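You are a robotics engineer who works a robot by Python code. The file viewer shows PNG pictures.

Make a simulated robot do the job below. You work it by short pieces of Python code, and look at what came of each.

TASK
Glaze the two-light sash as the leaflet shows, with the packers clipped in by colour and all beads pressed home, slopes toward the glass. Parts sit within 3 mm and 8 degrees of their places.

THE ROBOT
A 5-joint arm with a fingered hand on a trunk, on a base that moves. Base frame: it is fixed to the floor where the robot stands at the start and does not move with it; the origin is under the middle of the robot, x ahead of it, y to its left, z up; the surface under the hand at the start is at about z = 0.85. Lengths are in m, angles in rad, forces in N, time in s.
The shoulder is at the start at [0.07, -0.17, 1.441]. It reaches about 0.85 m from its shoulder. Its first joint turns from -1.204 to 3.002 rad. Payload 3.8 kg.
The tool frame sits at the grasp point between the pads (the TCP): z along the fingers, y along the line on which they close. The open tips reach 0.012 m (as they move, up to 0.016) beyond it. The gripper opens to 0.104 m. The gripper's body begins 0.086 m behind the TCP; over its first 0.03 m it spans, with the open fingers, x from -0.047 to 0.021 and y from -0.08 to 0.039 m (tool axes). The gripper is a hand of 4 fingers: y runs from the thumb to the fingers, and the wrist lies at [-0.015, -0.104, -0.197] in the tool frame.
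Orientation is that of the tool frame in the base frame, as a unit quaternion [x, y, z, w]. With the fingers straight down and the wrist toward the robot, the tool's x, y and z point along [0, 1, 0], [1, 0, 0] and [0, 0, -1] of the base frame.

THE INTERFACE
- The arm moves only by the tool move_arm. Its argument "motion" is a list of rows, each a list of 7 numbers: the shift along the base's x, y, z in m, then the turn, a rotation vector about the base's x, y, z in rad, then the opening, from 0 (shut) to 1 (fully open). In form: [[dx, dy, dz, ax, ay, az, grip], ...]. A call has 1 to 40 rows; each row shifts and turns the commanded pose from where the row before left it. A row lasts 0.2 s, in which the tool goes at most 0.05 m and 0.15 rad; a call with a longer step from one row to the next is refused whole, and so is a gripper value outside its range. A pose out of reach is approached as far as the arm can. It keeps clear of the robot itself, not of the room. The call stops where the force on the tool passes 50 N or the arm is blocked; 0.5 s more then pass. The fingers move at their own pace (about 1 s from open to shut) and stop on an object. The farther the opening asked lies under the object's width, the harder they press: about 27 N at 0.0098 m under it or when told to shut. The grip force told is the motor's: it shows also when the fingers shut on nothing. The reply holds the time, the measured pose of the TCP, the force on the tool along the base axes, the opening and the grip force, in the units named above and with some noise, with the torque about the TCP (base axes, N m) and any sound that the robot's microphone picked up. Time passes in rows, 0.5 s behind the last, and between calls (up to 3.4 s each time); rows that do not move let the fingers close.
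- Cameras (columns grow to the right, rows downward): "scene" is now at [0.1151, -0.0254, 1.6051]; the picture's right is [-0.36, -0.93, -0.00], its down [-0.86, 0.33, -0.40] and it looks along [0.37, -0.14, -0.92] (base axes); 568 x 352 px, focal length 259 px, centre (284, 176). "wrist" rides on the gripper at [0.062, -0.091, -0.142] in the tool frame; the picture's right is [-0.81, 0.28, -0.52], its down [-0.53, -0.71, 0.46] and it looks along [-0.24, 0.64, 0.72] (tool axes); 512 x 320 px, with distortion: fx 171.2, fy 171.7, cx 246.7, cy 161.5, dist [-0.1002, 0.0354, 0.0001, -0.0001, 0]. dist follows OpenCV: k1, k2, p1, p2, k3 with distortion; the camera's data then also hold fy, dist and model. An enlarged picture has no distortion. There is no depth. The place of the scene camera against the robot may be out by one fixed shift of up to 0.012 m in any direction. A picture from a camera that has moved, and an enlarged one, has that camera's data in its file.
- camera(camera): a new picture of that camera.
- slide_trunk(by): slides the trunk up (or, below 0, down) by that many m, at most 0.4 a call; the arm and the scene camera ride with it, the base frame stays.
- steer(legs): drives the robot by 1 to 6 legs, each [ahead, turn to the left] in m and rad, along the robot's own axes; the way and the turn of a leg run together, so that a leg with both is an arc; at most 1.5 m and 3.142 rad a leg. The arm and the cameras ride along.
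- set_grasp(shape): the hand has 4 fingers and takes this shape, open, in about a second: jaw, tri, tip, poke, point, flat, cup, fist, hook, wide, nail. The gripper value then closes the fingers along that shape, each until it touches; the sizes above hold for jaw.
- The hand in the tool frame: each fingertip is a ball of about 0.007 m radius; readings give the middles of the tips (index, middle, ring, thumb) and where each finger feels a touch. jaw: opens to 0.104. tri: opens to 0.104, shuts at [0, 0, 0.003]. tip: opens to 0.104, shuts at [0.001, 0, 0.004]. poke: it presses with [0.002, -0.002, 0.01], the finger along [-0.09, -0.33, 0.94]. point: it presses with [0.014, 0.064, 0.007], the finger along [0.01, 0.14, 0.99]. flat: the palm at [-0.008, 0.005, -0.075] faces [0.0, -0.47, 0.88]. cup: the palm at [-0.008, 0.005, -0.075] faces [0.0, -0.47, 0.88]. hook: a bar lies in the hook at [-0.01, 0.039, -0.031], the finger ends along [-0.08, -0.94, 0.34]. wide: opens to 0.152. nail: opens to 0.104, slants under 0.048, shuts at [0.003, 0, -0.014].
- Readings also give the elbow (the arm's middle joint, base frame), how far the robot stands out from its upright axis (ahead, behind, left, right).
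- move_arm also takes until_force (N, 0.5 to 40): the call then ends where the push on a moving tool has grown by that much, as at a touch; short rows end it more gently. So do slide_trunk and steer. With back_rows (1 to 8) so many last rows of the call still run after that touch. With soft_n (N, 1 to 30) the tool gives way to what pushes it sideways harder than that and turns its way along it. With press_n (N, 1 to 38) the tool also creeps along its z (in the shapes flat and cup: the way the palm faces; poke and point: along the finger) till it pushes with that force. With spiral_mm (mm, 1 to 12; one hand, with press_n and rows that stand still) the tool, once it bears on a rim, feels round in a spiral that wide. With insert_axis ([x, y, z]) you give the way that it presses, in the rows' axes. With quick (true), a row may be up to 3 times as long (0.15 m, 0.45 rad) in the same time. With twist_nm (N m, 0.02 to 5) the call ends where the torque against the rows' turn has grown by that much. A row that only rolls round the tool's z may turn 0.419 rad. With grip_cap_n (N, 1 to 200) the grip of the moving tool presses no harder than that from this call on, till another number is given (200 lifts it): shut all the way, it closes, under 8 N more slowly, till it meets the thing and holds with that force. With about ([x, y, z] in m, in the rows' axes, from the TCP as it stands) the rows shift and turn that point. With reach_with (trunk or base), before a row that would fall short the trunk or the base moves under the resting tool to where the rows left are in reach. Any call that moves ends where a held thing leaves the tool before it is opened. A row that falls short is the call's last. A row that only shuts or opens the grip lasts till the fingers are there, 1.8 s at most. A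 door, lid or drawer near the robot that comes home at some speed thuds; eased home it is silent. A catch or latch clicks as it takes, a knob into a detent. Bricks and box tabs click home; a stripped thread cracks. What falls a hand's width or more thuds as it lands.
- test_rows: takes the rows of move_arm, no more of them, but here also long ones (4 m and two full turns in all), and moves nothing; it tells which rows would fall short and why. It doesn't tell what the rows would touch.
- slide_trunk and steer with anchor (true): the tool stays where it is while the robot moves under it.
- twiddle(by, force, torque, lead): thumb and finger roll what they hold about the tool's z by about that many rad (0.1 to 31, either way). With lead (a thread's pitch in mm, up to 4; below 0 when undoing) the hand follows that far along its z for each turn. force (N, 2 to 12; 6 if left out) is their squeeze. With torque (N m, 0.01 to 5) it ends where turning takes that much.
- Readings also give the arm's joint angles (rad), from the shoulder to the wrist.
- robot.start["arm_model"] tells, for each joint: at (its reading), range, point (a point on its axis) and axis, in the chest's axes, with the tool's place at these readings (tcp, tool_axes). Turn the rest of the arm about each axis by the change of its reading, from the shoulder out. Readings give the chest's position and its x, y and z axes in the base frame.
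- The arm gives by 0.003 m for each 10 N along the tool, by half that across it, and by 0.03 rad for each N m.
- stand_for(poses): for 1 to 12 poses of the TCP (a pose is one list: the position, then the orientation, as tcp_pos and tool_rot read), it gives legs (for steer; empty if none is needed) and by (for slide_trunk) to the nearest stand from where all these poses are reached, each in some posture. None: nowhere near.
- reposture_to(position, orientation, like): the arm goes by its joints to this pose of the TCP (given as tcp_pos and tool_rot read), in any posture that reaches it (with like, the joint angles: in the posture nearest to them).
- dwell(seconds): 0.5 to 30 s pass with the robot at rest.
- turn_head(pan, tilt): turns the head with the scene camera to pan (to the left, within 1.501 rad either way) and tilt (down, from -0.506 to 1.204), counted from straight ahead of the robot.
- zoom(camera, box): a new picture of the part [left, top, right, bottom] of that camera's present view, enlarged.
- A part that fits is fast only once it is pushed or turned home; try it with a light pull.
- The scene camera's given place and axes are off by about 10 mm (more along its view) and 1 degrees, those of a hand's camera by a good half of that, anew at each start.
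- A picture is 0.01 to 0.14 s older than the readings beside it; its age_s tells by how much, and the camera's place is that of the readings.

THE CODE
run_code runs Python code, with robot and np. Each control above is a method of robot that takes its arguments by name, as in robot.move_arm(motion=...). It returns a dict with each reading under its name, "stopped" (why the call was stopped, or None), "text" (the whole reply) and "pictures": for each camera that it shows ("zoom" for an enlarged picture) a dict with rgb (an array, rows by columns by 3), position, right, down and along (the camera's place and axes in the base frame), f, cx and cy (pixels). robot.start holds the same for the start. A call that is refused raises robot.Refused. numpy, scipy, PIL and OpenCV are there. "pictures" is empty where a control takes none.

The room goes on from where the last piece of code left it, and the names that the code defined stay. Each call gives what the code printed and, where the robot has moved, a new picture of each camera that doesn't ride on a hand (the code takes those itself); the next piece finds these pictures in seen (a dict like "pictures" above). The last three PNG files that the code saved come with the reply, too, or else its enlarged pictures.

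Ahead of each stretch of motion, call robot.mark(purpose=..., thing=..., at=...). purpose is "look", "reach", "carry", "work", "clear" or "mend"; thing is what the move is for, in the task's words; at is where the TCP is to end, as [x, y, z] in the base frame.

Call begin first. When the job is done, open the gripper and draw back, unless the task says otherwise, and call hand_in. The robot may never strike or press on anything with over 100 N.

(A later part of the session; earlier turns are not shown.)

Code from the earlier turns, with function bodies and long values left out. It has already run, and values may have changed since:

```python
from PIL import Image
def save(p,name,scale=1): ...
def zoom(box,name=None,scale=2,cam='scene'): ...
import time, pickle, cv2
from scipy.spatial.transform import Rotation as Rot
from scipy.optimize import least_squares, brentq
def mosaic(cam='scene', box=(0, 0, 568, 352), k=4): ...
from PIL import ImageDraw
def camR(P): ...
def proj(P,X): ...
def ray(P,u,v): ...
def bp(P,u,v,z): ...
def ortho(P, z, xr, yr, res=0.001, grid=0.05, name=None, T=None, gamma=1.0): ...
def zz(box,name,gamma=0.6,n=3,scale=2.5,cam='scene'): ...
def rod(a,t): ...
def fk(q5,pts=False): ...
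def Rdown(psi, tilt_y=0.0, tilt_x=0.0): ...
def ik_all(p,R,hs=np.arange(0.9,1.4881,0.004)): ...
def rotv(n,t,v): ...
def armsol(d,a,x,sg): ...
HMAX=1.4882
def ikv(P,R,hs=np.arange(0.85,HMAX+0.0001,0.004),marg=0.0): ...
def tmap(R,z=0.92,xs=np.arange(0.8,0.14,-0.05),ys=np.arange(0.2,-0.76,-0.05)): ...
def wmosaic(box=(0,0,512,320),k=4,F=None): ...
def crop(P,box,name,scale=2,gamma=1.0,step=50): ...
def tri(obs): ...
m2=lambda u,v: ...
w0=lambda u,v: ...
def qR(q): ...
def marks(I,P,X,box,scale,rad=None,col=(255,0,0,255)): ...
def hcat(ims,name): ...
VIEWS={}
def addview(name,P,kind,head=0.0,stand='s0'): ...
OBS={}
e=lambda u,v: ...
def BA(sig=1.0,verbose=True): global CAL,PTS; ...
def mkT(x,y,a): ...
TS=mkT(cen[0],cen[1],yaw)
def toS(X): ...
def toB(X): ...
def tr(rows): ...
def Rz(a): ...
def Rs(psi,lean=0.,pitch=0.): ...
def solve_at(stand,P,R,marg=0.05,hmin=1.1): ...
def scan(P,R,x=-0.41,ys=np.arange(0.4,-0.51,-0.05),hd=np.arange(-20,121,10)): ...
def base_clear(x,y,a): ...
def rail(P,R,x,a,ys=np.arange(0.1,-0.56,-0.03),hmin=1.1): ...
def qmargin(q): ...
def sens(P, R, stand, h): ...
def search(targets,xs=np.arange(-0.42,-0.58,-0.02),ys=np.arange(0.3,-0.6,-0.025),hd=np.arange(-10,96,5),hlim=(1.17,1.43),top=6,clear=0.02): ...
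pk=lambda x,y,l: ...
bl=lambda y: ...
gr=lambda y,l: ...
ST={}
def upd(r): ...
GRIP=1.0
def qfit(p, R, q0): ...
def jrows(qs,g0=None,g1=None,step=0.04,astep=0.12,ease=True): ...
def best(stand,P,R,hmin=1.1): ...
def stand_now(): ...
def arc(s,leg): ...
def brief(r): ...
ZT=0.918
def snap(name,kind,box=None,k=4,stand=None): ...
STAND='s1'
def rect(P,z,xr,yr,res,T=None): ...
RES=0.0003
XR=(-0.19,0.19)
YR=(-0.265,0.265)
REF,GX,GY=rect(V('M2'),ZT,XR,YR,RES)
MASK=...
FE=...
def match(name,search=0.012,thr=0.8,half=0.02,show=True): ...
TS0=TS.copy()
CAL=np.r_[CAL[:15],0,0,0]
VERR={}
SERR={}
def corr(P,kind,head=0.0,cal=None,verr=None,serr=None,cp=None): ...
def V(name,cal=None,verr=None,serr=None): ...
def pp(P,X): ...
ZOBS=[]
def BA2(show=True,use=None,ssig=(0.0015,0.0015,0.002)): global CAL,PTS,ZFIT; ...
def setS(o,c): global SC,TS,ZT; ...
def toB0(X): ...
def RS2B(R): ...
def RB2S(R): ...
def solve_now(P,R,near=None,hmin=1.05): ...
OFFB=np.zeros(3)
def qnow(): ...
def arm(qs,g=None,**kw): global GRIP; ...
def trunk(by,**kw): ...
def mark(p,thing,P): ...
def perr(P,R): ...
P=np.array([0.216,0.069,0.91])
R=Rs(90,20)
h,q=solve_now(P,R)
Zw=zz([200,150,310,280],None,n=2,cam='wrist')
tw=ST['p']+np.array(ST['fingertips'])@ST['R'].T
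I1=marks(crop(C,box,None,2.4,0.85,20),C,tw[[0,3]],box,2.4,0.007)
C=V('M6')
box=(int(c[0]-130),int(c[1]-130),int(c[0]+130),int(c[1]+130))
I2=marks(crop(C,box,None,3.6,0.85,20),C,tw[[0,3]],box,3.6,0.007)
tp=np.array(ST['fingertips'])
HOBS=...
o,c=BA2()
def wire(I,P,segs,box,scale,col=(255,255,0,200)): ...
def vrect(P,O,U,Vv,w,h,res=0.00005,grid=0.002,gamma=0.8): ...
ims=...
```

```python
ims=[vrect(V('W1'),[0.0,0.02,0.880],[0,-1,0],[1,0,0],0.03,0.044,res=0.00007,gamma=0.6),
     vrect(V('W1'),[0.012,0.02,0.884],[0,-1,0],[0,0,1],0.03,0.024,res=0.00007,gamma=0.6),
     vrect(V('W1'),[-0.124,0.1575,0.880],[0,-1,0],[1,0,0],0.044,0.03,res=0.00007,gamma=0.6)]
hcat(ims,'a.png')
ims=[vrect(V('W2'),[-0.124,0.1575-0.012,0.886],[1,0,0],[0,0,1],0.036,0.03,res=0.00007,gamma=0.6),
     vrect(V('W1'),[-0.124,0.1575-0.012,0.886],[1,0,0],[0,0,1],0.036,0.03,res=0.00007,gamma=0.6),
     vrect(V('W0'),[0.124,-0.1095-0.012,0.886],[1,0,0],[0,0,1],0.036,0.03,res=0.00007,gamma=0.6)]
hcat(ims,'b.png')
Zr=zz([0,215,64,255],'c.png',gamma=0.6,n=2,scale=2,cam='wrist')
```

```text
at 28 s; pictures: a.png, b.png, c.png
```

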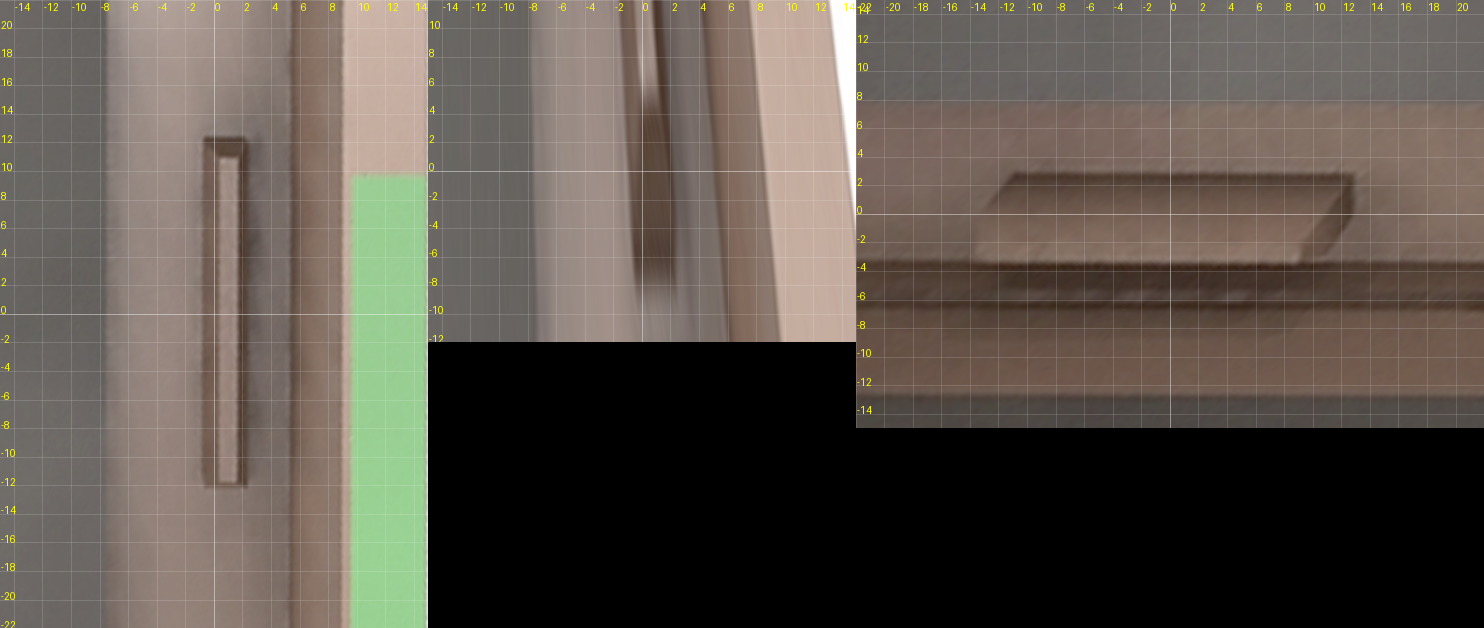

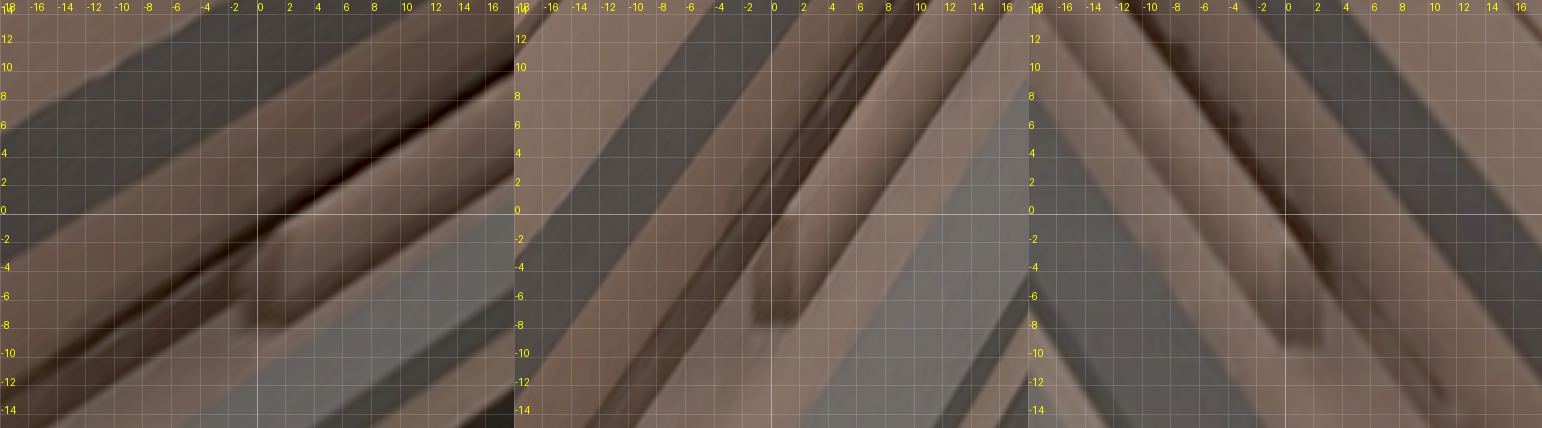

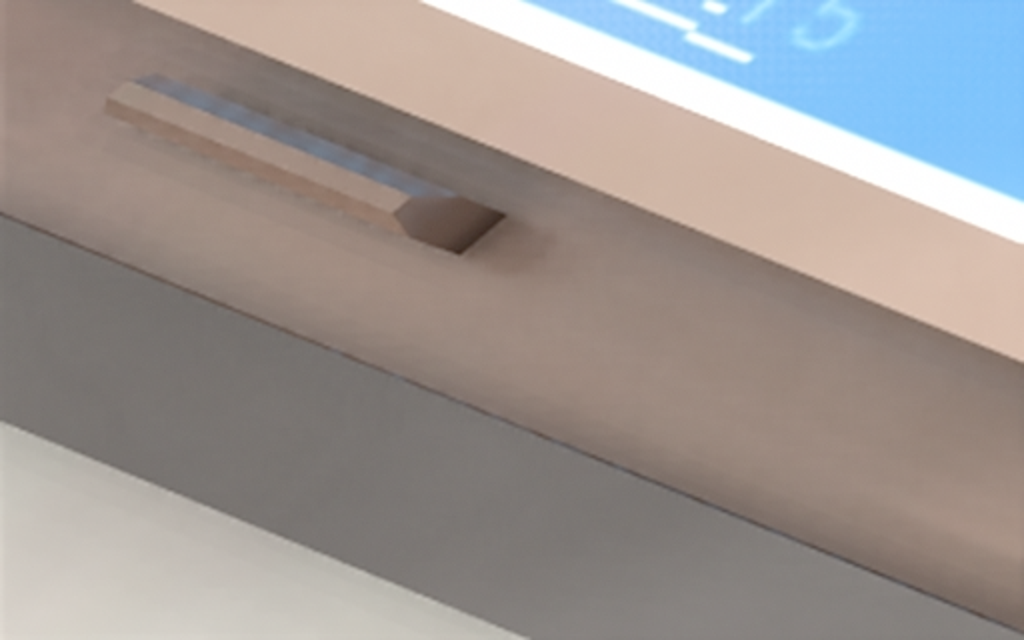

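```python
def toT(X,st=None):
    st=st or ST; return (np.asarray(X)-st['p'])@st['R']
m6=lambda u,v:(397+(u-912)/3.6,79+v/3.6); w2=lambda u,v:(820+u/2.4,560+v/2.4)
print('thumb IP',toT(tri([(V('M6'),m6(1630,559)),(V('W2'),w2(182,778))])[0]))
print('index DIP',toT(tri([(V('M6'),m6(1219,311)),(V('W2'),w2(381,128))])[0]))
print('middle PIP',toT(tri([(V('M6'),m6(1345,253)),(V('W2'),w2(548,138))])[0]))
d=ray(V('M6'),*m6(1477,333)); o=toT(V('M6')['position']); d=d@ST['R']; print('middle DIP',o+d*(0.001-o[0])/d[0])
def goto(P,R=None,g=None,n=None,step=0.02,**kw):
    """small straight move of the TCP to a sash-frame pose, from the measured pose"""
    global GRIP
    if g is not None: GRIP=float(g)
    d=toB(P)-ST['p']; w=np.zeros(3) if R is None else Rot.from_matrix(RS2B(R)@ST['R'].T).as_rotvec()
    n=n or max(1,int(np.ceil(max(np.linalg.norm(d)/step,np.linalg.norm(w)/0.08))))
    return brief(robot.move_arm(motion=[[float(v) for v in np.r_[d/n,w/n,GRIP]]]*n,**kw))
TIPC=np.array([0.0001,-0.0003,0.0036])
R=Rs(90,20); PB=np.array([0.2157+0.003,0.0695,0.9085]); P=PB-R@TIPC
print(toS(ST['p']),P)
mark('reach','blue packer',P)
r=goto(P+[0,0,0.022],R); perr(P+[0,0,0.022],R); print(ST['q'])
```

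```text
thumb IP [ 0.0075 -0.0438 -0.0183]
index DIP [ 0.0061  0.0414 -0.0096]
middle PIP [-0.004   0.0316 -0.0312]
middle DIP [ 0.001   0.0023 -0.0347]
[0.2172 0.0692 0.9556] [0.22   0.0698 0.9118]
t 28.3 S [0.2165 0.0673 0.954 ] F [0.1, -0.1, 0.2] w 0.0578 ff 0.0 h 1.3274 [('out of reach, approached as far as the arm can', "row 1 (row 1: the arm can't take that pose from this posture; short by 0.009 m and 0.0 rad)"), ("joints allow a turn about the tool's z of", [0.0, 0.0])]
  err mm [-3.5 -2.5 20.2] mrad [5.1 1.3 2. ]
[-0.915  1.58   0.96   0.956  1.707]
at 28 s; pictures: scene
```

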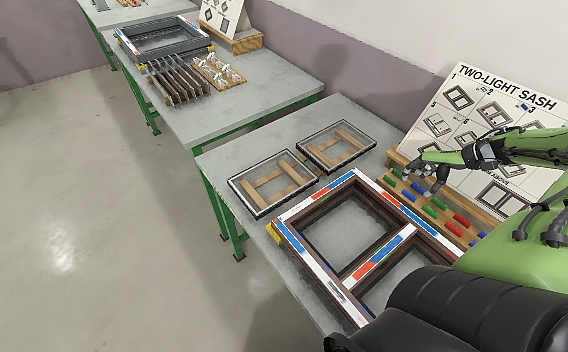

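```python
r=robot.camera(camera='wrist'); print([k for k in r if k not in('pictures',)], r['text'])
Ms=[]
for v in ('W0','W1','W2'):
    st=VIEWS[v]['st']; P=VIEWS[v]['P']; print(v,st['R'].T@(P['position']-st['p']),(st['R'].T@camR(P)).T.ravel())
P=r['pictures']['wrist']; print(ST['R'].T@(P['position']-ST['p']),(ST['R'].T@camR(P)).T.ravel())
t=robot.test_rows(motion=[[0,0,0,0,0,0,GRIP]]); print(t['text'])
print(ST['p']+np.array(ST['fingertips'])@ST['R'].T)
p,R=fk(ST['q']); print(ST['cp']+ST['cR']@p-ST['p'],Rot.from_matrix(ST['cR']@R@ST['R'].T).as_rotvec(),ST['cp'],ST['cR'])
```

```text
['stopped', 'text', 'taken'] taken
W0 [ 0.0637 -0.0899 -0.1407] [-0.8101  0.2743 -0.5182 -0.5326 -0.7138  0.4547 -0.2452  0.6444  0.7243]
W1 [ 0.0605 -0.0904 -0.1438] [-0.8111  0.2733 -0.5172 -0.5321 -0.712   0.4582 -0.243   0.6468  0.7229]
W2 [ 0.0622 -0.0898 -0.1447] [-0.8109  0.2772 -0.5154 -0.533  -0.7136  0.4546 -0.2418  0.6433  0.7264]
[ 0.0623 -0.0906 -0.143 ] [-0.8113  0.2761 -0.5153 -0.5316 -0.7152  0.4538 -0.2432  0.6421  0.727 ]
every row is in reach
fingertips at the last pose, as now bent (base frame): [[0.609, -0.079, 0.951], [0.626, -0.123, 0.997], [0.642, -0.131, 0.999], [0.594, -0.15, 0.952]]
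[[ 0.6089 -0.0798  0.9508]
 [ 0.6268 -0.1238  0.9954]
 [ 0.6435 -0.1311  0.9977]
 [ 0.5941 -0.1506  0.9509]]
[-0.0004  0.0006  0.0025] [-0.0011  0.0006  0.001 ] [-0.0701 -0.2271  1.3274] [[ 0.3153 -0.949   0.0005]
 [ 0.949   0.3153 -0.0001]
 [-0.0001  0.0005  1.    ]]
at 28 s; pictures: scene
```

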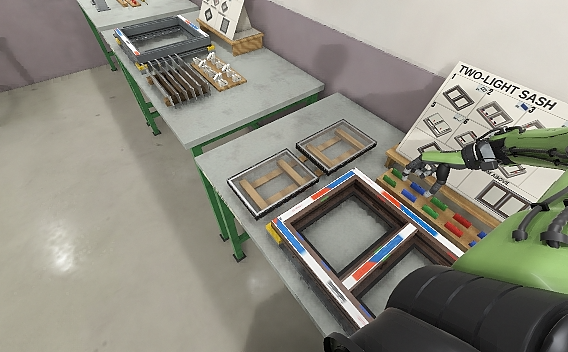

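```python
r=brief(robot.dwell(seconds=0.5))
P=robot.camera(camera='wrist')['pictures']['wrist']; print(ST['R'].T@(P['position']-ST['p']),(ST['R'].T@camR(P)).T.ravel())
p,R=fk(ST['q']); print(ST['cp']+ST['cR']@p-ST['p'],Rot.from_matrix(ST['cR']@R@ST['R'].T).as_rotvec(),ST['cp'],ST['q'],ST['robot x, y, heading'])
print(P['position'],VIEWS['W2']['P']['position'])
print(robot.camera(camera='scene')['pictures']['scene']['position'],VIEWS['M6']['P']['position'],VIEWS['M5']['P']['position'])
```

```text
t 28.8 S [0.2164 0.0672 0.954 ] F [0.2, -0.1, 0.5] w 0.0578 ff 0.1 h 1.3273 [('mean force', [-0.45, -0.13, -0.16])]
[ 0.0623 -0.0906 -0.1429] [-0.8111  0.2759 -0.5158 -0.5317 -0.7153  0.4534 -0.2439  0.642   0.7269]
[0.0003 0.0003 0.0027] [-0.0015 -0.001  -0.0002] [-0.0703 -0.2271  1.3273] [-0.915  1.58   0.958  0.956  1.707] [-0.0723, -0.2267, 1.251]
[ 0.5742 -0.2026  1.1091] [ 0.5762 -0.2002  1.1124]
[ 0.0186 -0.1175  1.5156] [ 0.0191 -0.1173  1.5146] [ 0.0184 -0.1175  1.6311]
at 29 s; pictures: scene
```

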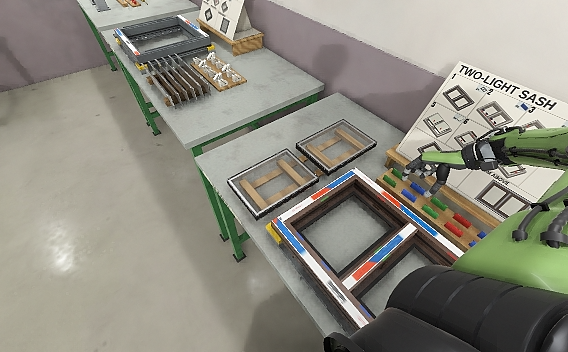

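```python
MP=ST['R'].T@(P['position']-ST['p']); MR=ST['R'].T@camR(P)
def campose(P=None):
    P=P or robot.camera(camera='wrist')['pictures']['wrist']
    R=camR(P)@MR.T; return np.array(P['position'])-R@MP,R
def settle():
    a=campose()
    for i in range(12):
        time.sleep(0.25); b=campose()
        if np.linalg.norm(a[0]-b[0])<0.00015: break
        a=b
    ST['pr']=ST['p']; ST['p'],ST['R']=b; return b
for v,w in (('W0','W0'),('M1','W0'),('M2','W0'),('M3','W0'),('M4','W0'),('W1','W1'),('M5','W1'),('W2','W2'),('M6','W2')):
    VIEWS[v]['st']=dict(VIEWS[v]['st']); VIEWS[v]['st']['p'],VIEWS[v]['st']['R']=campose(VIEWS[w]['P'])
VIEWS.pop('Zw2',None)
settle(); snap('W3','w'); snap('M7','s',(284,132,568,308))
match('W3',thr=0.9,half=0.016,search=0.005); match('M7',thr=0.9,search=0.005)
tw=ST['p']+np.array(ST['fingertips'])@ST['R'].T
def tipview(P,X,name=None,half=0.014,n=3,cam='wrist'):
    # enlarged picture round a base-frame point, with its corrected camera
    raw=robot.camera(camera=cam)['pictures'][cam]; C=corr(raw,cam[0],ST['th']); u,v=proj(C,X); d=(X-C['position'])@np.array(C['along'])
    W,H=(512,320) if cam=='wrist' else (568,352); b=max(half*C['f']/d,H/14); a=b*W/H
    u=np.clip(u,a,W-a); v=np.clip(v,b,H-b)
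    z=zz([float(u-a),float(v-b),float(u+a),float(v+b)],None,n=n,cam=cam); return z
ZI=tipview(None,tw[0]); ZS=tipview(None,tw[[0,3]].mean(0),cam='scene',half=0.05)
addview('ZI',ZI,'w',ST['th'],STAND); addview('ZS',ZS,'s',ST['th'],STAND)
for v in ('ZI','ZS'): VIEWS[v]['st']=VIEWS['W3']['st']
box=(130,30,400,300); I1=marks(crop(V('ZI'),box,None,3,0.8,20),V('ZI'),tw[[0]],box,3,0.0073)
box=(130,30,450,320); I2=marks(crop(V('ZS'),box,None,3,0.8,20),V('ZS'),tw[[0]],box,3,0.0073); marks(I2,V('ZS'),tw[[3]],box,3,0.008)
hcat([I1,I2],'a.png'); print(proj(V('ZI'),tw[0]),proj(V('ZS'),tw[[0,3]]))
```

```text
W3 0:0.98(0.4,-1.8) 6:0.99(0.3,-1.8) 9:0.99(0.4,-1.8) 10:0.98(0.4,-2.2) 14:0.99(0.4,-2.1) 16:0.96(-0.1,-1.5) 17:0.99(0.4,-1.9) 18:0.99(0.4,-1.8) 19:0.99(0.1,-2.1) 29:0.99(0.4,-2.1)
M7 0:0.99(0.1,0.3) 3:0.99(-0.2,0.1) 6:0.99(0.0,0.4) 8:0.99(0.0,-0.0) 9:1.00(0.1,0.2) 10:0.98(0.1,-0.2) 11:0.99(0.2,-0.3) 14:0.99(0.1,0.2) 17:0.99(0.2,0.3) 18:1.00(-0.0,0.4) 19:0.99(-0.1,-0.1) 20:1.00(-0.0,0.0) 21:1.00(-0.1,0.0) 25:0.91(0.0,-0.5) 26:0.95(-0.1,0.2) 29:0.99(0.2,-0.0) 30:0.99(-0.1,0.0)
[252.6865 160.9533] [[208.1741 122.8814]
 [364.5601 234.2622]]
at 29 s; pictures: a.png
```

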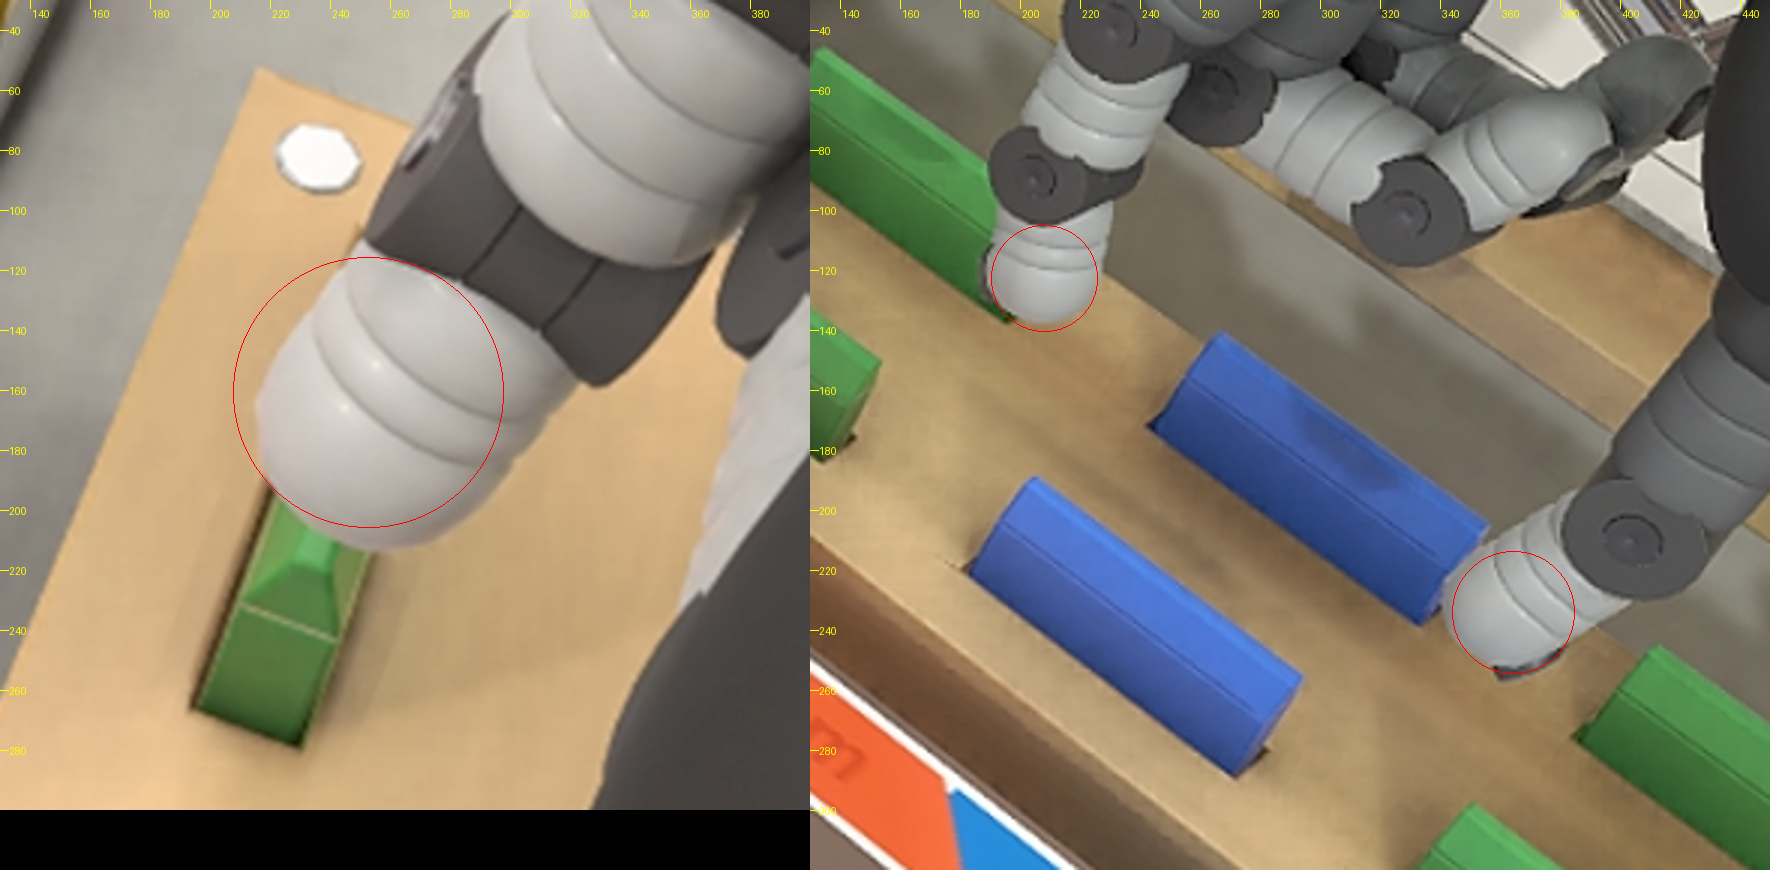

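```python
def circ(pts,r=None):
    pts=np.array(pts,float); s=least_squares(lambda x:np.r_[np.linalg.norm(pts-x[:2],axis=1)-x[2],0 if r is None else (x[2]-r)*0.7],np.r_[pts.mean(0),r or 20]); return s.x
ci=circ([(215.3,165),(221.7,193.3),(240,210),(260,213.7),(283,203.3)]); print(ci)
cs=circ([(190,126.7),(196,135),(206.7,138.3),(219,134),(226,123.3)],17.8); ct=circ([(341.3,233.3),(350,248.3),(360,252.7),(348.3,216.7)],20.3); print(cs,ct)
tp=np.array(ST['fingertips'])
HOBS=HOBS[:4]+[('ZI',ci[:2],tp[0],2.0),('ZS',cs[:2],tp[0],1.0),('ZS',ct[:2],tp[3],1.0)]
LOOSE={'W2':8,'M6':5}
import inspect
def BA2(show=True,use=None,ssig=(0.001,0.001,0.001)):
    global CAL,PTS,ZFIT
    vs=[v for v in VIEWS if (use is None or v in use) and any(v in o for o in OBS.values())]; sts=sorted({VIEWS[v]['stand'] for v in vs}-{'s0'})
    names=[k for k in OBS if len([v for v in OBS[k] if v in vs])>1]; idx={k:i for i,k in enumerate(names)}
    pl=np.array([k[0]=='f' and k[1:].isdigit() for k in names])
    X0=np.array([bp(V('M2'),*OBS[k]['M2'],ZT) if p else tri([(V(v),uv) for v,uv in OBS[k].items() if v in vs])[0] for k,p in zip(names,pl)])
    ob={v:([idx[k] for k in names if v in OBS[k]],np.array([OBS[k][v] for k in names if v in OBS[k]]).reshape(-1,2)) for v in vs}
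    pri=np.array([.007,.007,.012,.012,.012,.012,.006,.006,.006,.004,.004,.007,.007,.007,.007,.006,.006,.006])
    nv,ns=len(vs),len(sts); vsig=np.outer([LOOSE.get(v,1) for v in vs],[3e-4,3e-4,3e-4,7e-4,7e-4,7e-4])
    def unpack(x):
        ve=x[19:19+6*nv].reshape(-1,6); se=x[19+6*nv:19+6*nv+3*ns].reshape(-1,3); X=x[19+6*nv+3*ns:].reshape(-1,3).copy()
        return x[:18],x[18],ve,se,X
    def res(x,det=False):
        cal,z,ve,se,X=unpack(x); r=[cal/pri,(ve/vsig).ravel(),(se/ssig).ravel(),(X[pl,2]-z)/5e-5,np.array([(z-a)/b for a,b in ZOBS])]; D={}
        C={v:V(v,cal,ve[i],se[sts.index(VIEWS[v]['stand'])] if VIEWS[v]['stand'] in sts else np.zeros(3)) for i,v in enumerate(vs)}
        for v in vs:
            I,uv=ob[v]; d=pp(C[v],X[I])-uv; D[v]=d; r.append((d/np.where(pl[I],0.3 if VIEWS[v]['kind']=='s' else 0.6,1.0)[:,None]).ravel())
        for v,uv,xt,s in HOBS:
            st=VIEWS[v]['st']; c=corr(VIEWS[v]['P'],VIEWS[v]['kind'],VIEWS[v]['head'],cal); d=pp(c,st['p']+st['R']@xt)-uv; r.append(d/s); D['h'+v+str(len(D))]=d[None]
        return D if det else np.concatenate(r)
    x0=np.r_[CAL,ZT,np.concatenate([VERR.get(v,np.zeros(6)) for v in vs]),np.concatenate([SERR.get(s,np.zeros(3)) for s in sts]+[np.zeros(0)]),X0.ravel()]
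    s=least_squares(res,x0,loss='cauchy',f_scale=2.0,x_scale=0.001,max_nfev=30)
    cal,z,ve,se,X=unpack(s.x); CAL=cal; ZFIT=z; PTS=dict(zip(names,X)); VERR.update(zip(vs,ve)); SERR.update(zip(sts,se))
    sd=np.sqrt(np.diag(np.linalg.pinv(s.jac.T@s.jac)))
    if show:
        print('cal mm/mrad',np.round(CAL*1000,1),'\n sd',np.round(sd[:18]*1000,1),'\nz %.4f +- %.4f'%(z,sd[18]),{k:np.round(v*1000,1) for k,v in SERR.items() if k in sts})
        print(' '.join('%s:%.1f'%(v,np.median(np.linalg.norm(d,axis=1))) for v,d in res(s.x,True).items()))
        for v in vs: print(v,np.round(VERR[v]*1000,1),end='; ')
    I=[k for k,p in zip(names,pl) if p]; A=np.array([FE[int(k[1:])] for k in I]); B=np.array([PTS[k][:2] for k in I])
    a=(A-A.mean(0))@[1,1j]; b=(B-B.mean(0))@[1,1j]; c=np.vdot(a,b)/np.vdot(a,a); o=B.mean(0)@[1,1j]-c*(A.mean(0)@[1,1j])
    print('\nsash origin %.4f %.4f yaw %.3f scale %.4f'%(o.real,o.imag,np.degrees(np.angle(c)),abs(c)))
    return o,c
o,c=BA2(); setS(o,c)
```

```text
[256.4894 171.8614  41.4564]
[207.3326 119.8936  18.5659] [361.9347 232.0251  20.508 ]
cal mm/mrad [  7.8   2.  -18.1 -11.4  -3.2 -10.3  -0.3   0.7  -2.6   2.5   0.6  11.1   6.6 -12.4  -2.9   1.5   5.1  -2.6] 
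 sd [0.7 1.3 1.9 0.8 1.2 1.4 0.9 1.3 4.7 0.4 0.5 0.8 1.3 1.5 1.5 0.6 0.6 4.7] 
z 0.9180 +- 0.0007 {'s1': array([ 0.5,  1.1, -0.2])}
M1:0.1 M2:0.1 M3:0.1 W0:0.2 M4:0.1 M5:0.1 W1:0.2 W2:0.3 M6:0.1 W3:0.2 M7:0.0 hW011:2.4 hW012:2.6 hM213:2.0 hM114:1.6 hZI15:4.2 hZS16:0.7 hZS17:1.2
M1 [ 0.   0.  -0.   0.1 -0.1  0. ]; M2 [ 0.1  0.  -0.   0.2 -0.1  0. ]; M3 [-0.   0.  -0.  -0.  -0.   0.1]; W0 [-0.1 -0.1  0.6  0.6 -0.1  0.2]; M4 [ 0.  -0.   0.  -0.1  0.   0.3]; M5 [ 0.1  0.1 -0.   0.1 -0.1  0.1]; W1 [ 0.1 -2.3 -0.2 -0.4 -0.2 -0.1]; W2 [-0.6 -1.7 -2.2 -0.6 -1.2 -1.3]; M6 [-0.1 -0.1  0.   0.2 -0.2  0.2]; W3 [-0.   0.2 -0.1 -0.  -0.3 -0.2]; M7 [-0.1  0.   0.1  0.2 -0.1  0.1]; 
sash origin 0.3773 -0.1352 yaw -12.182 scale 0.9976
at 29 s; pictures: none, as the robot has not moved
```

```python
def matchP(P,search=0.006,thr=0.88,half=0.016,excl=None):
    im,_,_=rect(P,ZT,XR,YR,RES); out=[]; hs=int(half/RES); sr=int(search/RES)
    imp=cv2.copyMakeBorder(cv2.GaussianBlur(im,(0,0),1.2),sr+hs,sr+hs,sr+hs,sr+hs,cv2.BORDER_CONSTANT).astype(np.float32); rf=cv2.GaussianBlur(REF,(0,0),1.2).astype(np.float32)
    for n,(x,y) in enumerate(FE):
        i=int(round((XR[1]-x)/RES)); j=int(round((YR[1]-y)/RES))
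        t=rf[i-hs:i+hs,j-hs:j+hs]; m=MASK[i-hs:i+hs,j-hs:j+hs].astype(np.float32); w=imp[i:i+2*hs+2*sr,j:j+2*hs+2*sr]
        if (w[sr:-sr,sr:-sr].sum(-1)==0).mean()>0.02: continue
        c=np.nan_to_num(cv2.matchTemplate(w,t,cv2.TM_CCOEFF_NORMED,mask=np.dstack([m]*3)),nan=-1,posinf=-1,neginf=-1); c[c>1.001]=-1
        a,b=np.unravel_index(np.argmax(c),c.shape)
        if c[a,b]<thr or a in (0,2*sr) or b in (0,2*sr): continue
        da=0.5*(c[a-1,b]-c[a+1,b])/(c[a-1,b]-2*c[a,b]+c[a+1,b]); db=0.5*(c[a,b-1]-c[a,b+1])/(c[a,b-1]-2*c[a,b]+c[a,b+1])
        x0,y0=XR[1]-i*RES,YR[1]-j*RES; dx,dy=-(a+da-sr)*RES,-(b+db-sr)*RES
        out.append((n,c[a,b],toB([x0*SC,y0*SC,ZT]),pp(P,toB([x0+dx,y0+dy,ZT]))))
    return out
def fixcam(C,search=0.006,psig=0.002,rsig=0.0025,piv=None):
    piv=np.array(C['position']) if piv is None else piv
    def app(x):
        Q=Rot.from_rotvec(x[3:]).as_matrix(); D=dict(C); R=Q@camR(C)
        D.update(position=piv+Q@(C['position']-piv)+x[:3],right=R[:,0],down=R[:,1],along=R[:,2]); return D
    x=np.zeros(6); info=''
    for it in range(2):
        m=matchP(app(x),search=search if it==0 else 0.003)
        if len(m)<2: return C,np.zeros(6),'NO FIX (%d)'%len(m)
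        X=np.array([k[2] for k in m]); uv=np.array([k[3] for k in m]); w=np.array([0.6 if k[1]>0.96 else 2.0 for k in m])[:,None]*C['f']/616
        s=least_squares(lambda x:np.r_[((pp(app(x),X)-uv)/w).ravel(),x[:3]/psig,x[3:]/rsig],x,loss='soft_l1',x_scale=0.001); x=s.x
    e_=np.linalg.norm(pp(app(x),X)-uv,axis=1); sd=np.sqrt(np.diag(np.linalg.inv(s.jac.T@s.jac)))
    return app(x),x,'n %d med %.1f px, fix mm %s mrad %s sd %s'%(len(m),np.median(e_),np.round(TS[:3,:3].T@x[:3]*1000,1),np.round(TS[:3,:3].T@x[3:]*1000,1),np.round(sd[:3]*1000,1))
def locate(box=(0,0,512,320),k=4,search=0.006):
    global WC
    settle(); P=wmosaic(box=box,k=k); C=corr(P,'w'); p,R=campose(P)
    WC,x,info=fixcam(C,search=search,piv=p)
    ST['pt']=toS(p+x[:3]); ST['Rt']=RB2S(Rot.from_rotvec(x[3:]).as_matrix()@R); ST['fix']=x; ST['wraw']=P
    print('true TCP',ST['pt'],info); return ST['pt'],ST['Rt']
locate()
ims=[vrect(WC,[0.216,0.139-0.022,0.908],[1,0,0],[0,0,1],0.02,0.036),
     vrect(WC,[0.216,0.069+0.012,0.9168],[1,0,0],[0,1,0],0.02,0.036),
     vrect(V('M7'),[0.216-0.0035,0.069,0.908],[0,-1,0],[0,0,1],0.056,0.036,res=0.00007)]
hcat(ims,'a.png')
```

```text
true TCP [0.2163 0.0681 0.9537] n 10 med 0.2 px, fix mm [ 0.2  1.2 -0.3] mrad [ 1.1 -0.7 -0.5] sd [0.1 0.1 0.3]
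at 29 s; pictures: a.png
```

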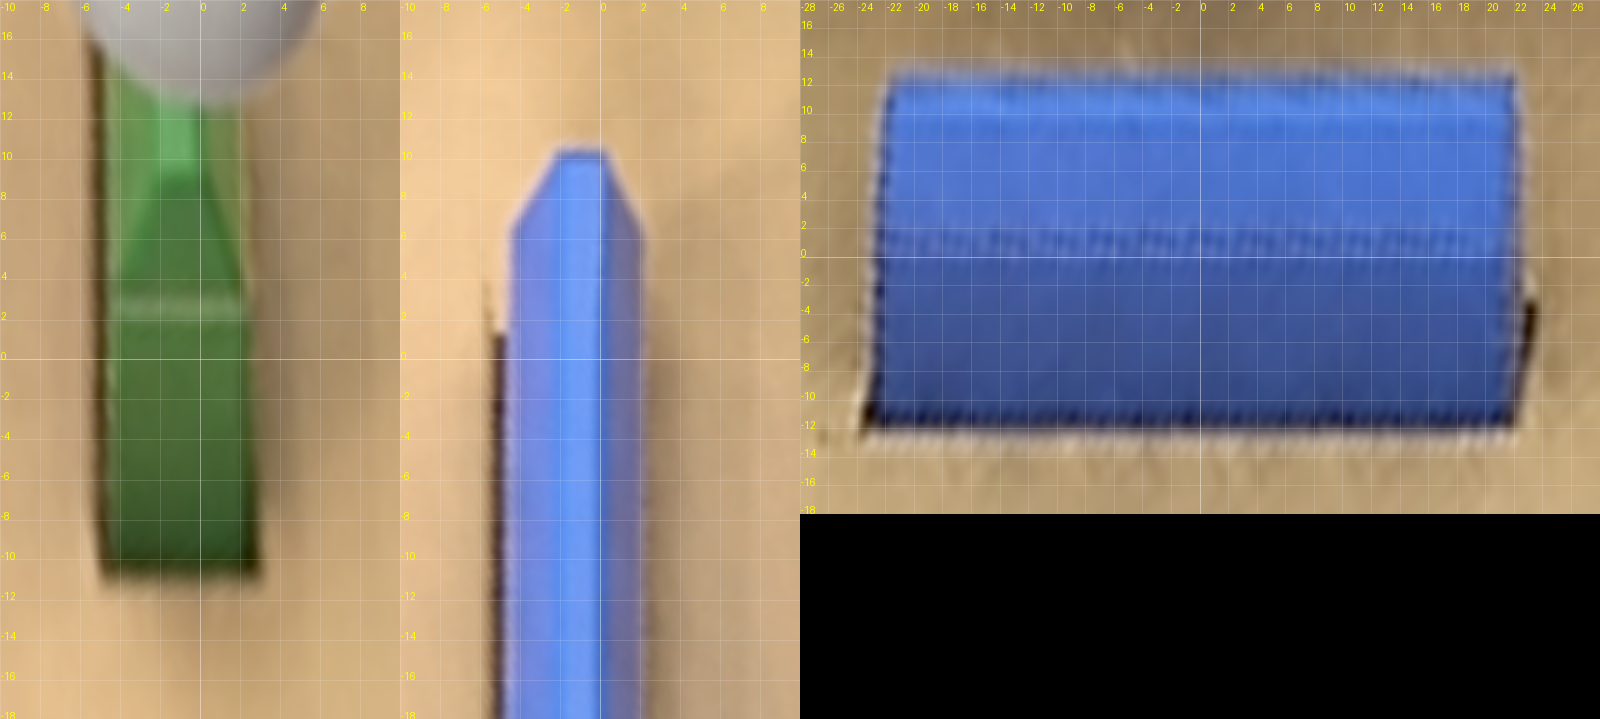

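```python
def plan_rel(P,R,pt=None,Rt=None,near=True):
    """joints that bring the true TCP (pt,Rt) over P with R; and the trunk shift left to do"""
    pt=ST['pt'] if pt is None else pt; Rt=ST['Rt'] if Rt is None else Rt
    q=ST['q']; p0,R0_=fk(q); A=ST['cR'].T@TS[:3,:3]
    p1=p0+A@(np.array(P)-pt); R1=A@R@Rt.T@A.T@R0_; h=ST['cp'][2]
    k=[u for u in ikv(p1+[0,0,h],R1,hs=np.arange(1.0,HMAX+0.15,0.002),marg=0.01)[0] if u[1][1]>0.2]
    if not k: raise RuntimeError('no IK')
    hh,qq=min(k,key=lambda u:np.abs(u[1]-q).sum()) if near else max(k,key=lambda u:qmargin(u[1]))
    return qq,hh-h
def arm(qs,g=None,**kw):
    global GRIP
    if g is not None: GRIP=float(g)
    rows,QQ=jrows([ST['q']]+list(qs),step=kw.pop('step',0.04),astep=kw.pop('astep',0.12))
    t=robot.test_rows(motion=rows)
    if t.get('would fall short'): print('TEST',t['text'][:400]); raise RuntimeError('short')
    return brief(robot.move_arm(motion=rows,**kw))
R=Rs(90,20); PB=np.array([0.2148+0.003,0.0695,0.9085]); P=PB-R@TIPC
q,dh=plan_rel(P,R); print(q-ST['q'],dh)
r=arm([q])
r=trunk(dh+0.012); locate(); print(ST['pt']-P,Rot.from_matrix(ST['Rt']@R.T).as_rotvec())
```

```text
[-0.0023  0.0119 -0.0122  0.0114  0.0112] -0.04630781915455495
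t 29.5 S [0.218 0.07  0.959] F [0.4, 0.0, -0.4] w 0.0578 ff 0.1 h 1.3269 [("joints allow a turn about the tool's z of", [0.0, 0.0])]
t 30.6 S [0.2185 0.0704 0.926 ] F [1.0, 0.6, 0.6] w 0.0578 ff 0.0 h 1.2941 
true TCP [0.2193 0.0706 0.9251] n 10 med 0.2 px, fix mm [ 0.3 -1.  -1.2] mrad [-0.1  0.4  0. ] sd [0.1 0.1 0.2]
[0.0002 0.0008 0.0133] [ 0.0017 -0.0064 -0.0004]
at 31 s; pictures: scene, 318_zoom.png, 319_zoom.png, 320_zoom.png
```

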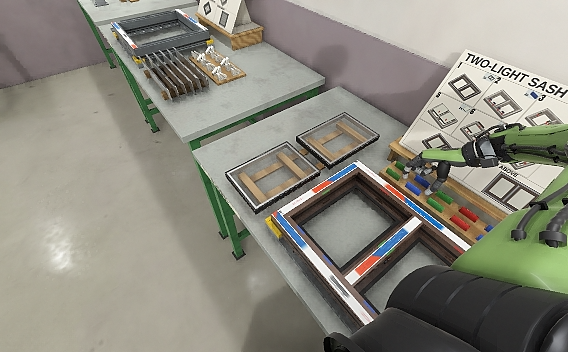

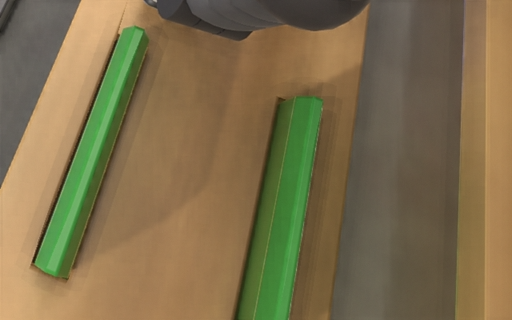

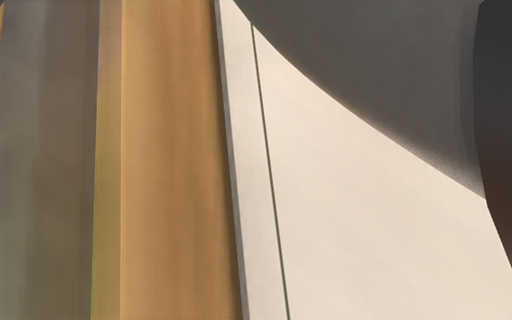

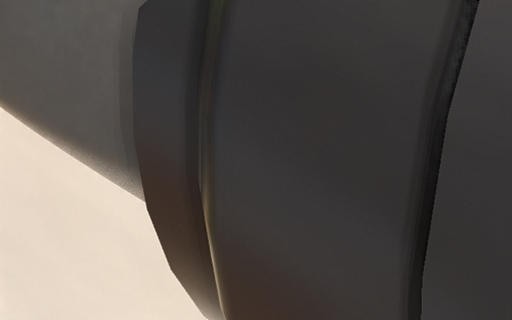

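```python
def look2(name='a.png',half=0.045,X=None):
    X=ST['p'] if X is None else toB(X)
    a=tipview(None,X,cam='wrist',half=half,n=1); b=tipview(None,X,cam='scene',half=half,n=1)
    hcat([crop(a,(0,0,999,999),None,1.6,0.8,0),crop(b,(0,0,999,999),None,1.45,0.8,0)],name); return a,b
r=trunk(-0.0130,until_force=4); locate(); print(ST['pt']-P,Rot.from_matrix(ST['Rt']@R.T).as_rotvec())
look2(half=0.035);
```

```text
t 31.9 S [0.2183 0.0685 0.9123] F [0.1, -0.5, 0.4] w 0.0578 ff 0.1 h 1.2802 
true TCP [0.2193 0.07   0.9114] n 10 med 0.2 px, fix mm [-0.5 -0.4 -0.3] mrad [-1.2 -0.4 -0.9] sd [0.1 0.1 0.2]
[ 0.0002  0.0002 -0.0004] [ 0.0008 -0.0062 -0.001 ]
at 32 s; pictures: scene, a.png
```

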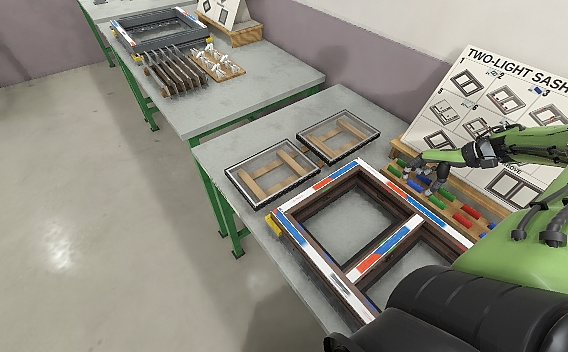

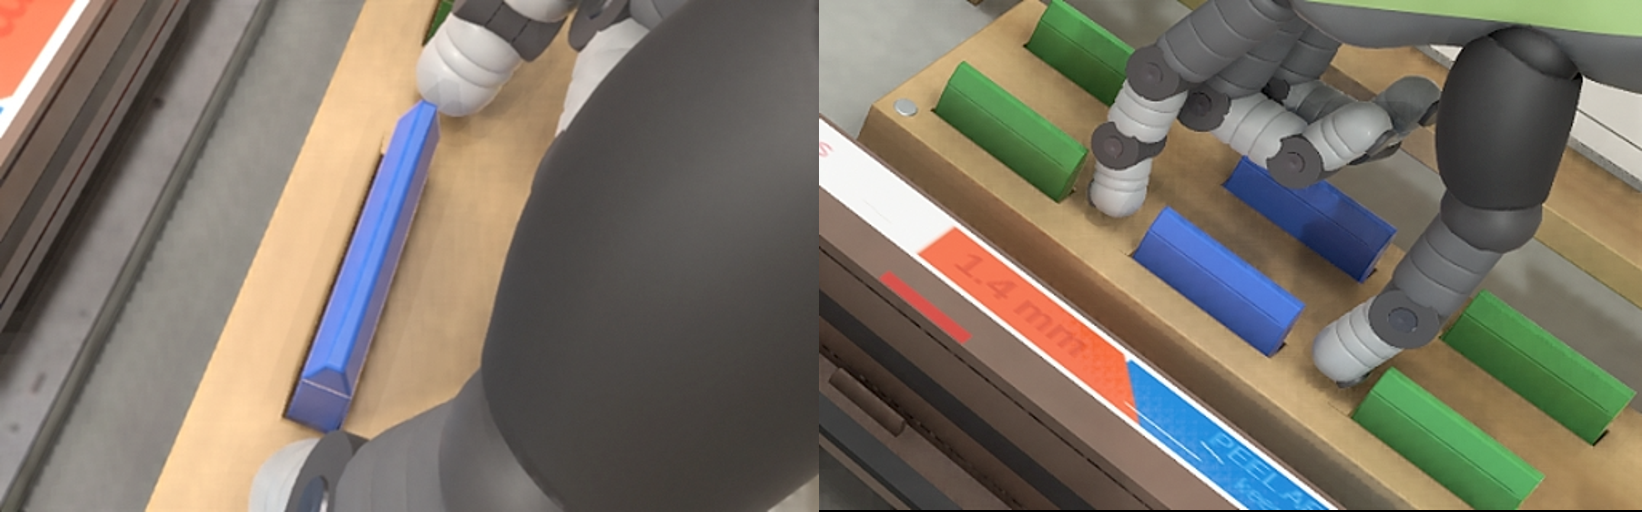

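```python
def grip(g,cap=None,n=1):
    global GRIP
    GRIP=float(g); kw={} if cap is None else dict(grip_cap_n=cap)
    r=brief(robot.move_arm(motion=[[0,0,0,0,0,0,GRIP]]*n,**kw)); print('  tips',r['fingertips'][0],r['fingertips'][3]); return r
r=grip(0.30,cap=15); print(r['text'])
locate(); look2(half=0.035);
```

```text
t 33.2 S [0.2181 0.0685 0.9123] F [0.0, 0.0, 0.2] w 0.0398 ff 14.9 h 1.2804 [('mean force', [0.02, 0.01, 0.28]), ('touch', [[0.0005, 0.0215, 0.0043], None, None, [-0.0004, -0.022, 0.0027]]), ("joints allow a turn about the tool's z of", [0.0, 0.0])]
  tips [0.0016, 0.026, 0.004] [-0.0001, -0.0279, 0.0029]
time_s: 33.2
tcp_pos: [0.605, -0.1142, 0.9123]
tool_rot: [0.104, 0.98, 0.017, -0.169]
contact_force: [0.0, 0.0, 0.2]
mean force: [0.02, 0.01, 0.28]
torque: [-0.02, 0.0, 0.01]
gripper_width: 0.0398
finger_force: 14.9
shape: tip
fingertips: [[0.0016, 0.026, 0.004], [-0.0095, -0.0032, -0.0533], [-0.0244, -0.0069, -0.0613], [-0.0001, -0.0279, 0.0029]]
touch: [[0.0005, 0.0215, 0.0043], -, -, [-0.0004, -0.022, 0.0027]]
joint angles: [-0.918, 1.59, 0.0, 0.953, 0.0, 0.955, 1.714]
elbow: [0.4437, -0.2995, 1.2612]
joints allow a turn about the tool's z of: [0.0, 0.0]
trunk travel left (down, up): [-0.732, 0.208]
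robot x, y, heading: [-0.0723, -0.2267, 1.251]
stands out: [0.371, 0.272, 0.309, 0.745]
chest position: [-0.0705, -0.2264, 1.2804]
chest axes: [[0.3153, 0.949, 0.0], [-0.949, 0.3153, 0.0004], [0.0004, -0.0001, 1.0]]
head pan, tilt: [-0.552, 0.85]
true TCP [0.2191 0.07   0.9116] n 10 med 0.3 px, fix mm [-0.5 -0.4 -0.2] mrad [-1.9 -0.3 -0.7] sd [0.1 0.1 0.2]
at 33 s; pictures: scene, a.png
```

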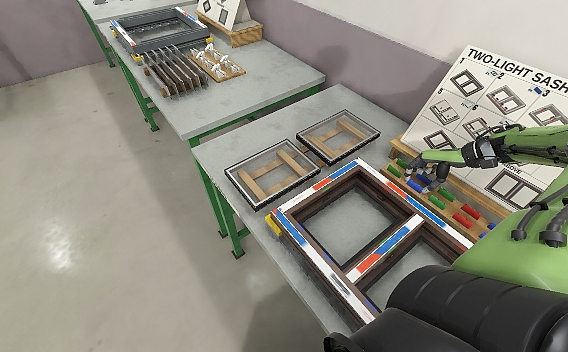

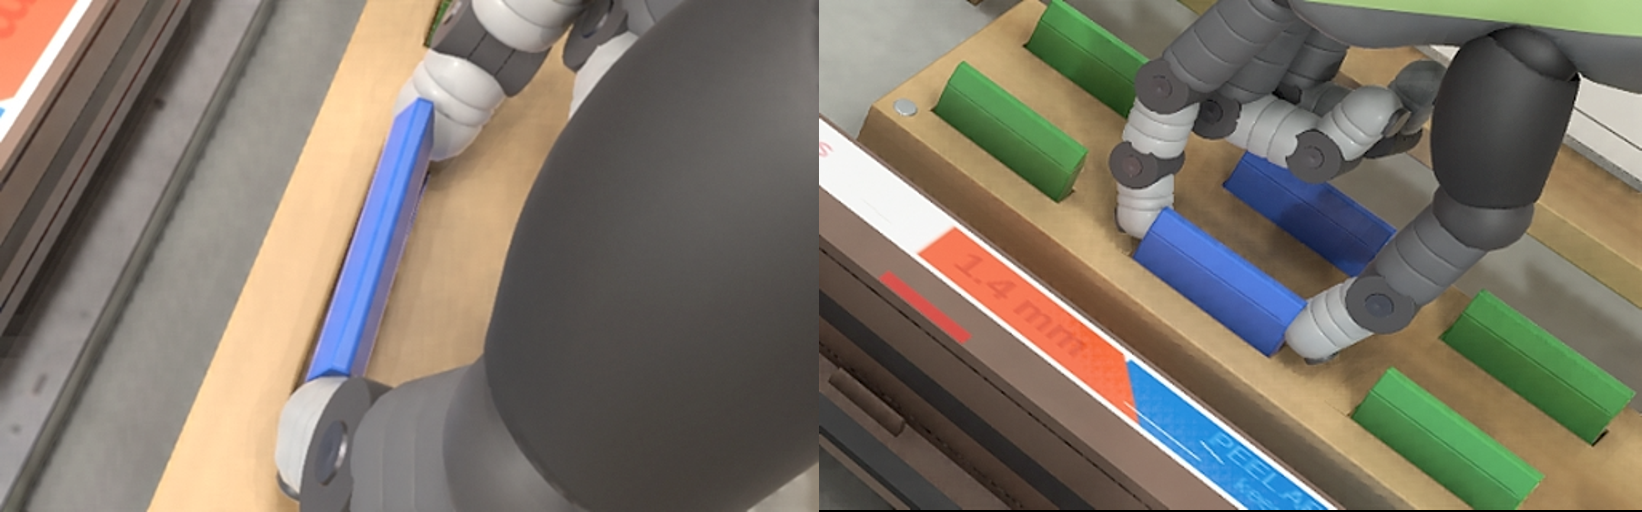

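```python
def T4(p,R): T=np.eye(4); T[:3,:3]=R; T[:3,3]=p; return T
# packer frame: origin at the middle of its top, axes as the sash's when in the rack
HOLD=np.linalg.inv(T4(ST['pt'],ST['Rt']))@T4([0.2148,0.0695,0.9168],np.eye(3))
mark('carry','blue packer',[-0.12,0.1575,0.90])
r=trunk(0.045); locate()
def packer_segs(T,H=0.026):
    prof=[(-.0035,-H),(-.0035,-.007),(-.0012,0),(.0012,0),(.0035,-.007),(.0035,-H)]; S=[]
    f=lambda x,y,z:(T@[x,y,z,1])[:3]
    for y in (-.022,.022): S+=[(f(a[0],y,a[1]),f(b[0],y,b[1])) for a,b in zip(prof,prof[1:]+prof[:1])]
    S+=[(f(a[0],-.022,a[1]),f(a[0],.022,a[1])) for a in prof]; return S
def truecam(z,cam):
    C=corr(z,cam[0],ST['th'])
    if cam=='wrist':
        x=ST['fix']; Q=Rot.from_rotvec(x[3:]).as_matrix(); R=Q@camR(C); C.update(position=ST['p']+Q@(C['position']-ST['p'])+x[:3],right=R[:,0],down=R[:,1],along=R[:,2])
    return C
def look2(name='a.png',half=0.04,X=None,segs=(),gamma=0.75):
    X=ST['p'] if X is None else toB(X); out=[]; cs=[]
    for cam,s in (('wrist',1.7),('scene',1.55)):
        C=truecam(tipview(None,X,cam=cam,half=half,n=1),cam); cs.append(C)
        out.append(wire(crop(C,(0,0,999,999),None,s,gamma,0),C,segs,(0,0),s,col=(255,255,0,130)))
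    hcat(out,name); return cs
Tp=T4(ST['pt'],ST['Rt'])@HOLD
cw,cs=look2(X=Tp[:3,3]-[0,0,.012],segs=packer_segs(Tp),half=0.03)
```

```text
t 34.4 S [0.2194 0.0689 0.9557] F [1.1, 0.2, -0.2] w 0.0378 ff 14.6 h 1.3231 [('touch', [[0.0004, 0.0204, 0.0045], None, None, [-0.0004, -0.023, 0.0031]])]
true TCP [0.2195 0.0696 0.955 ] n 10 med 0.2 px, fix mm [-0.1 -0.1 -0.8] mrad [-0.7 -0.  -0.1] sd [0.1 0.1 0.3]
at 34 s; pictures: scene, a.png
```

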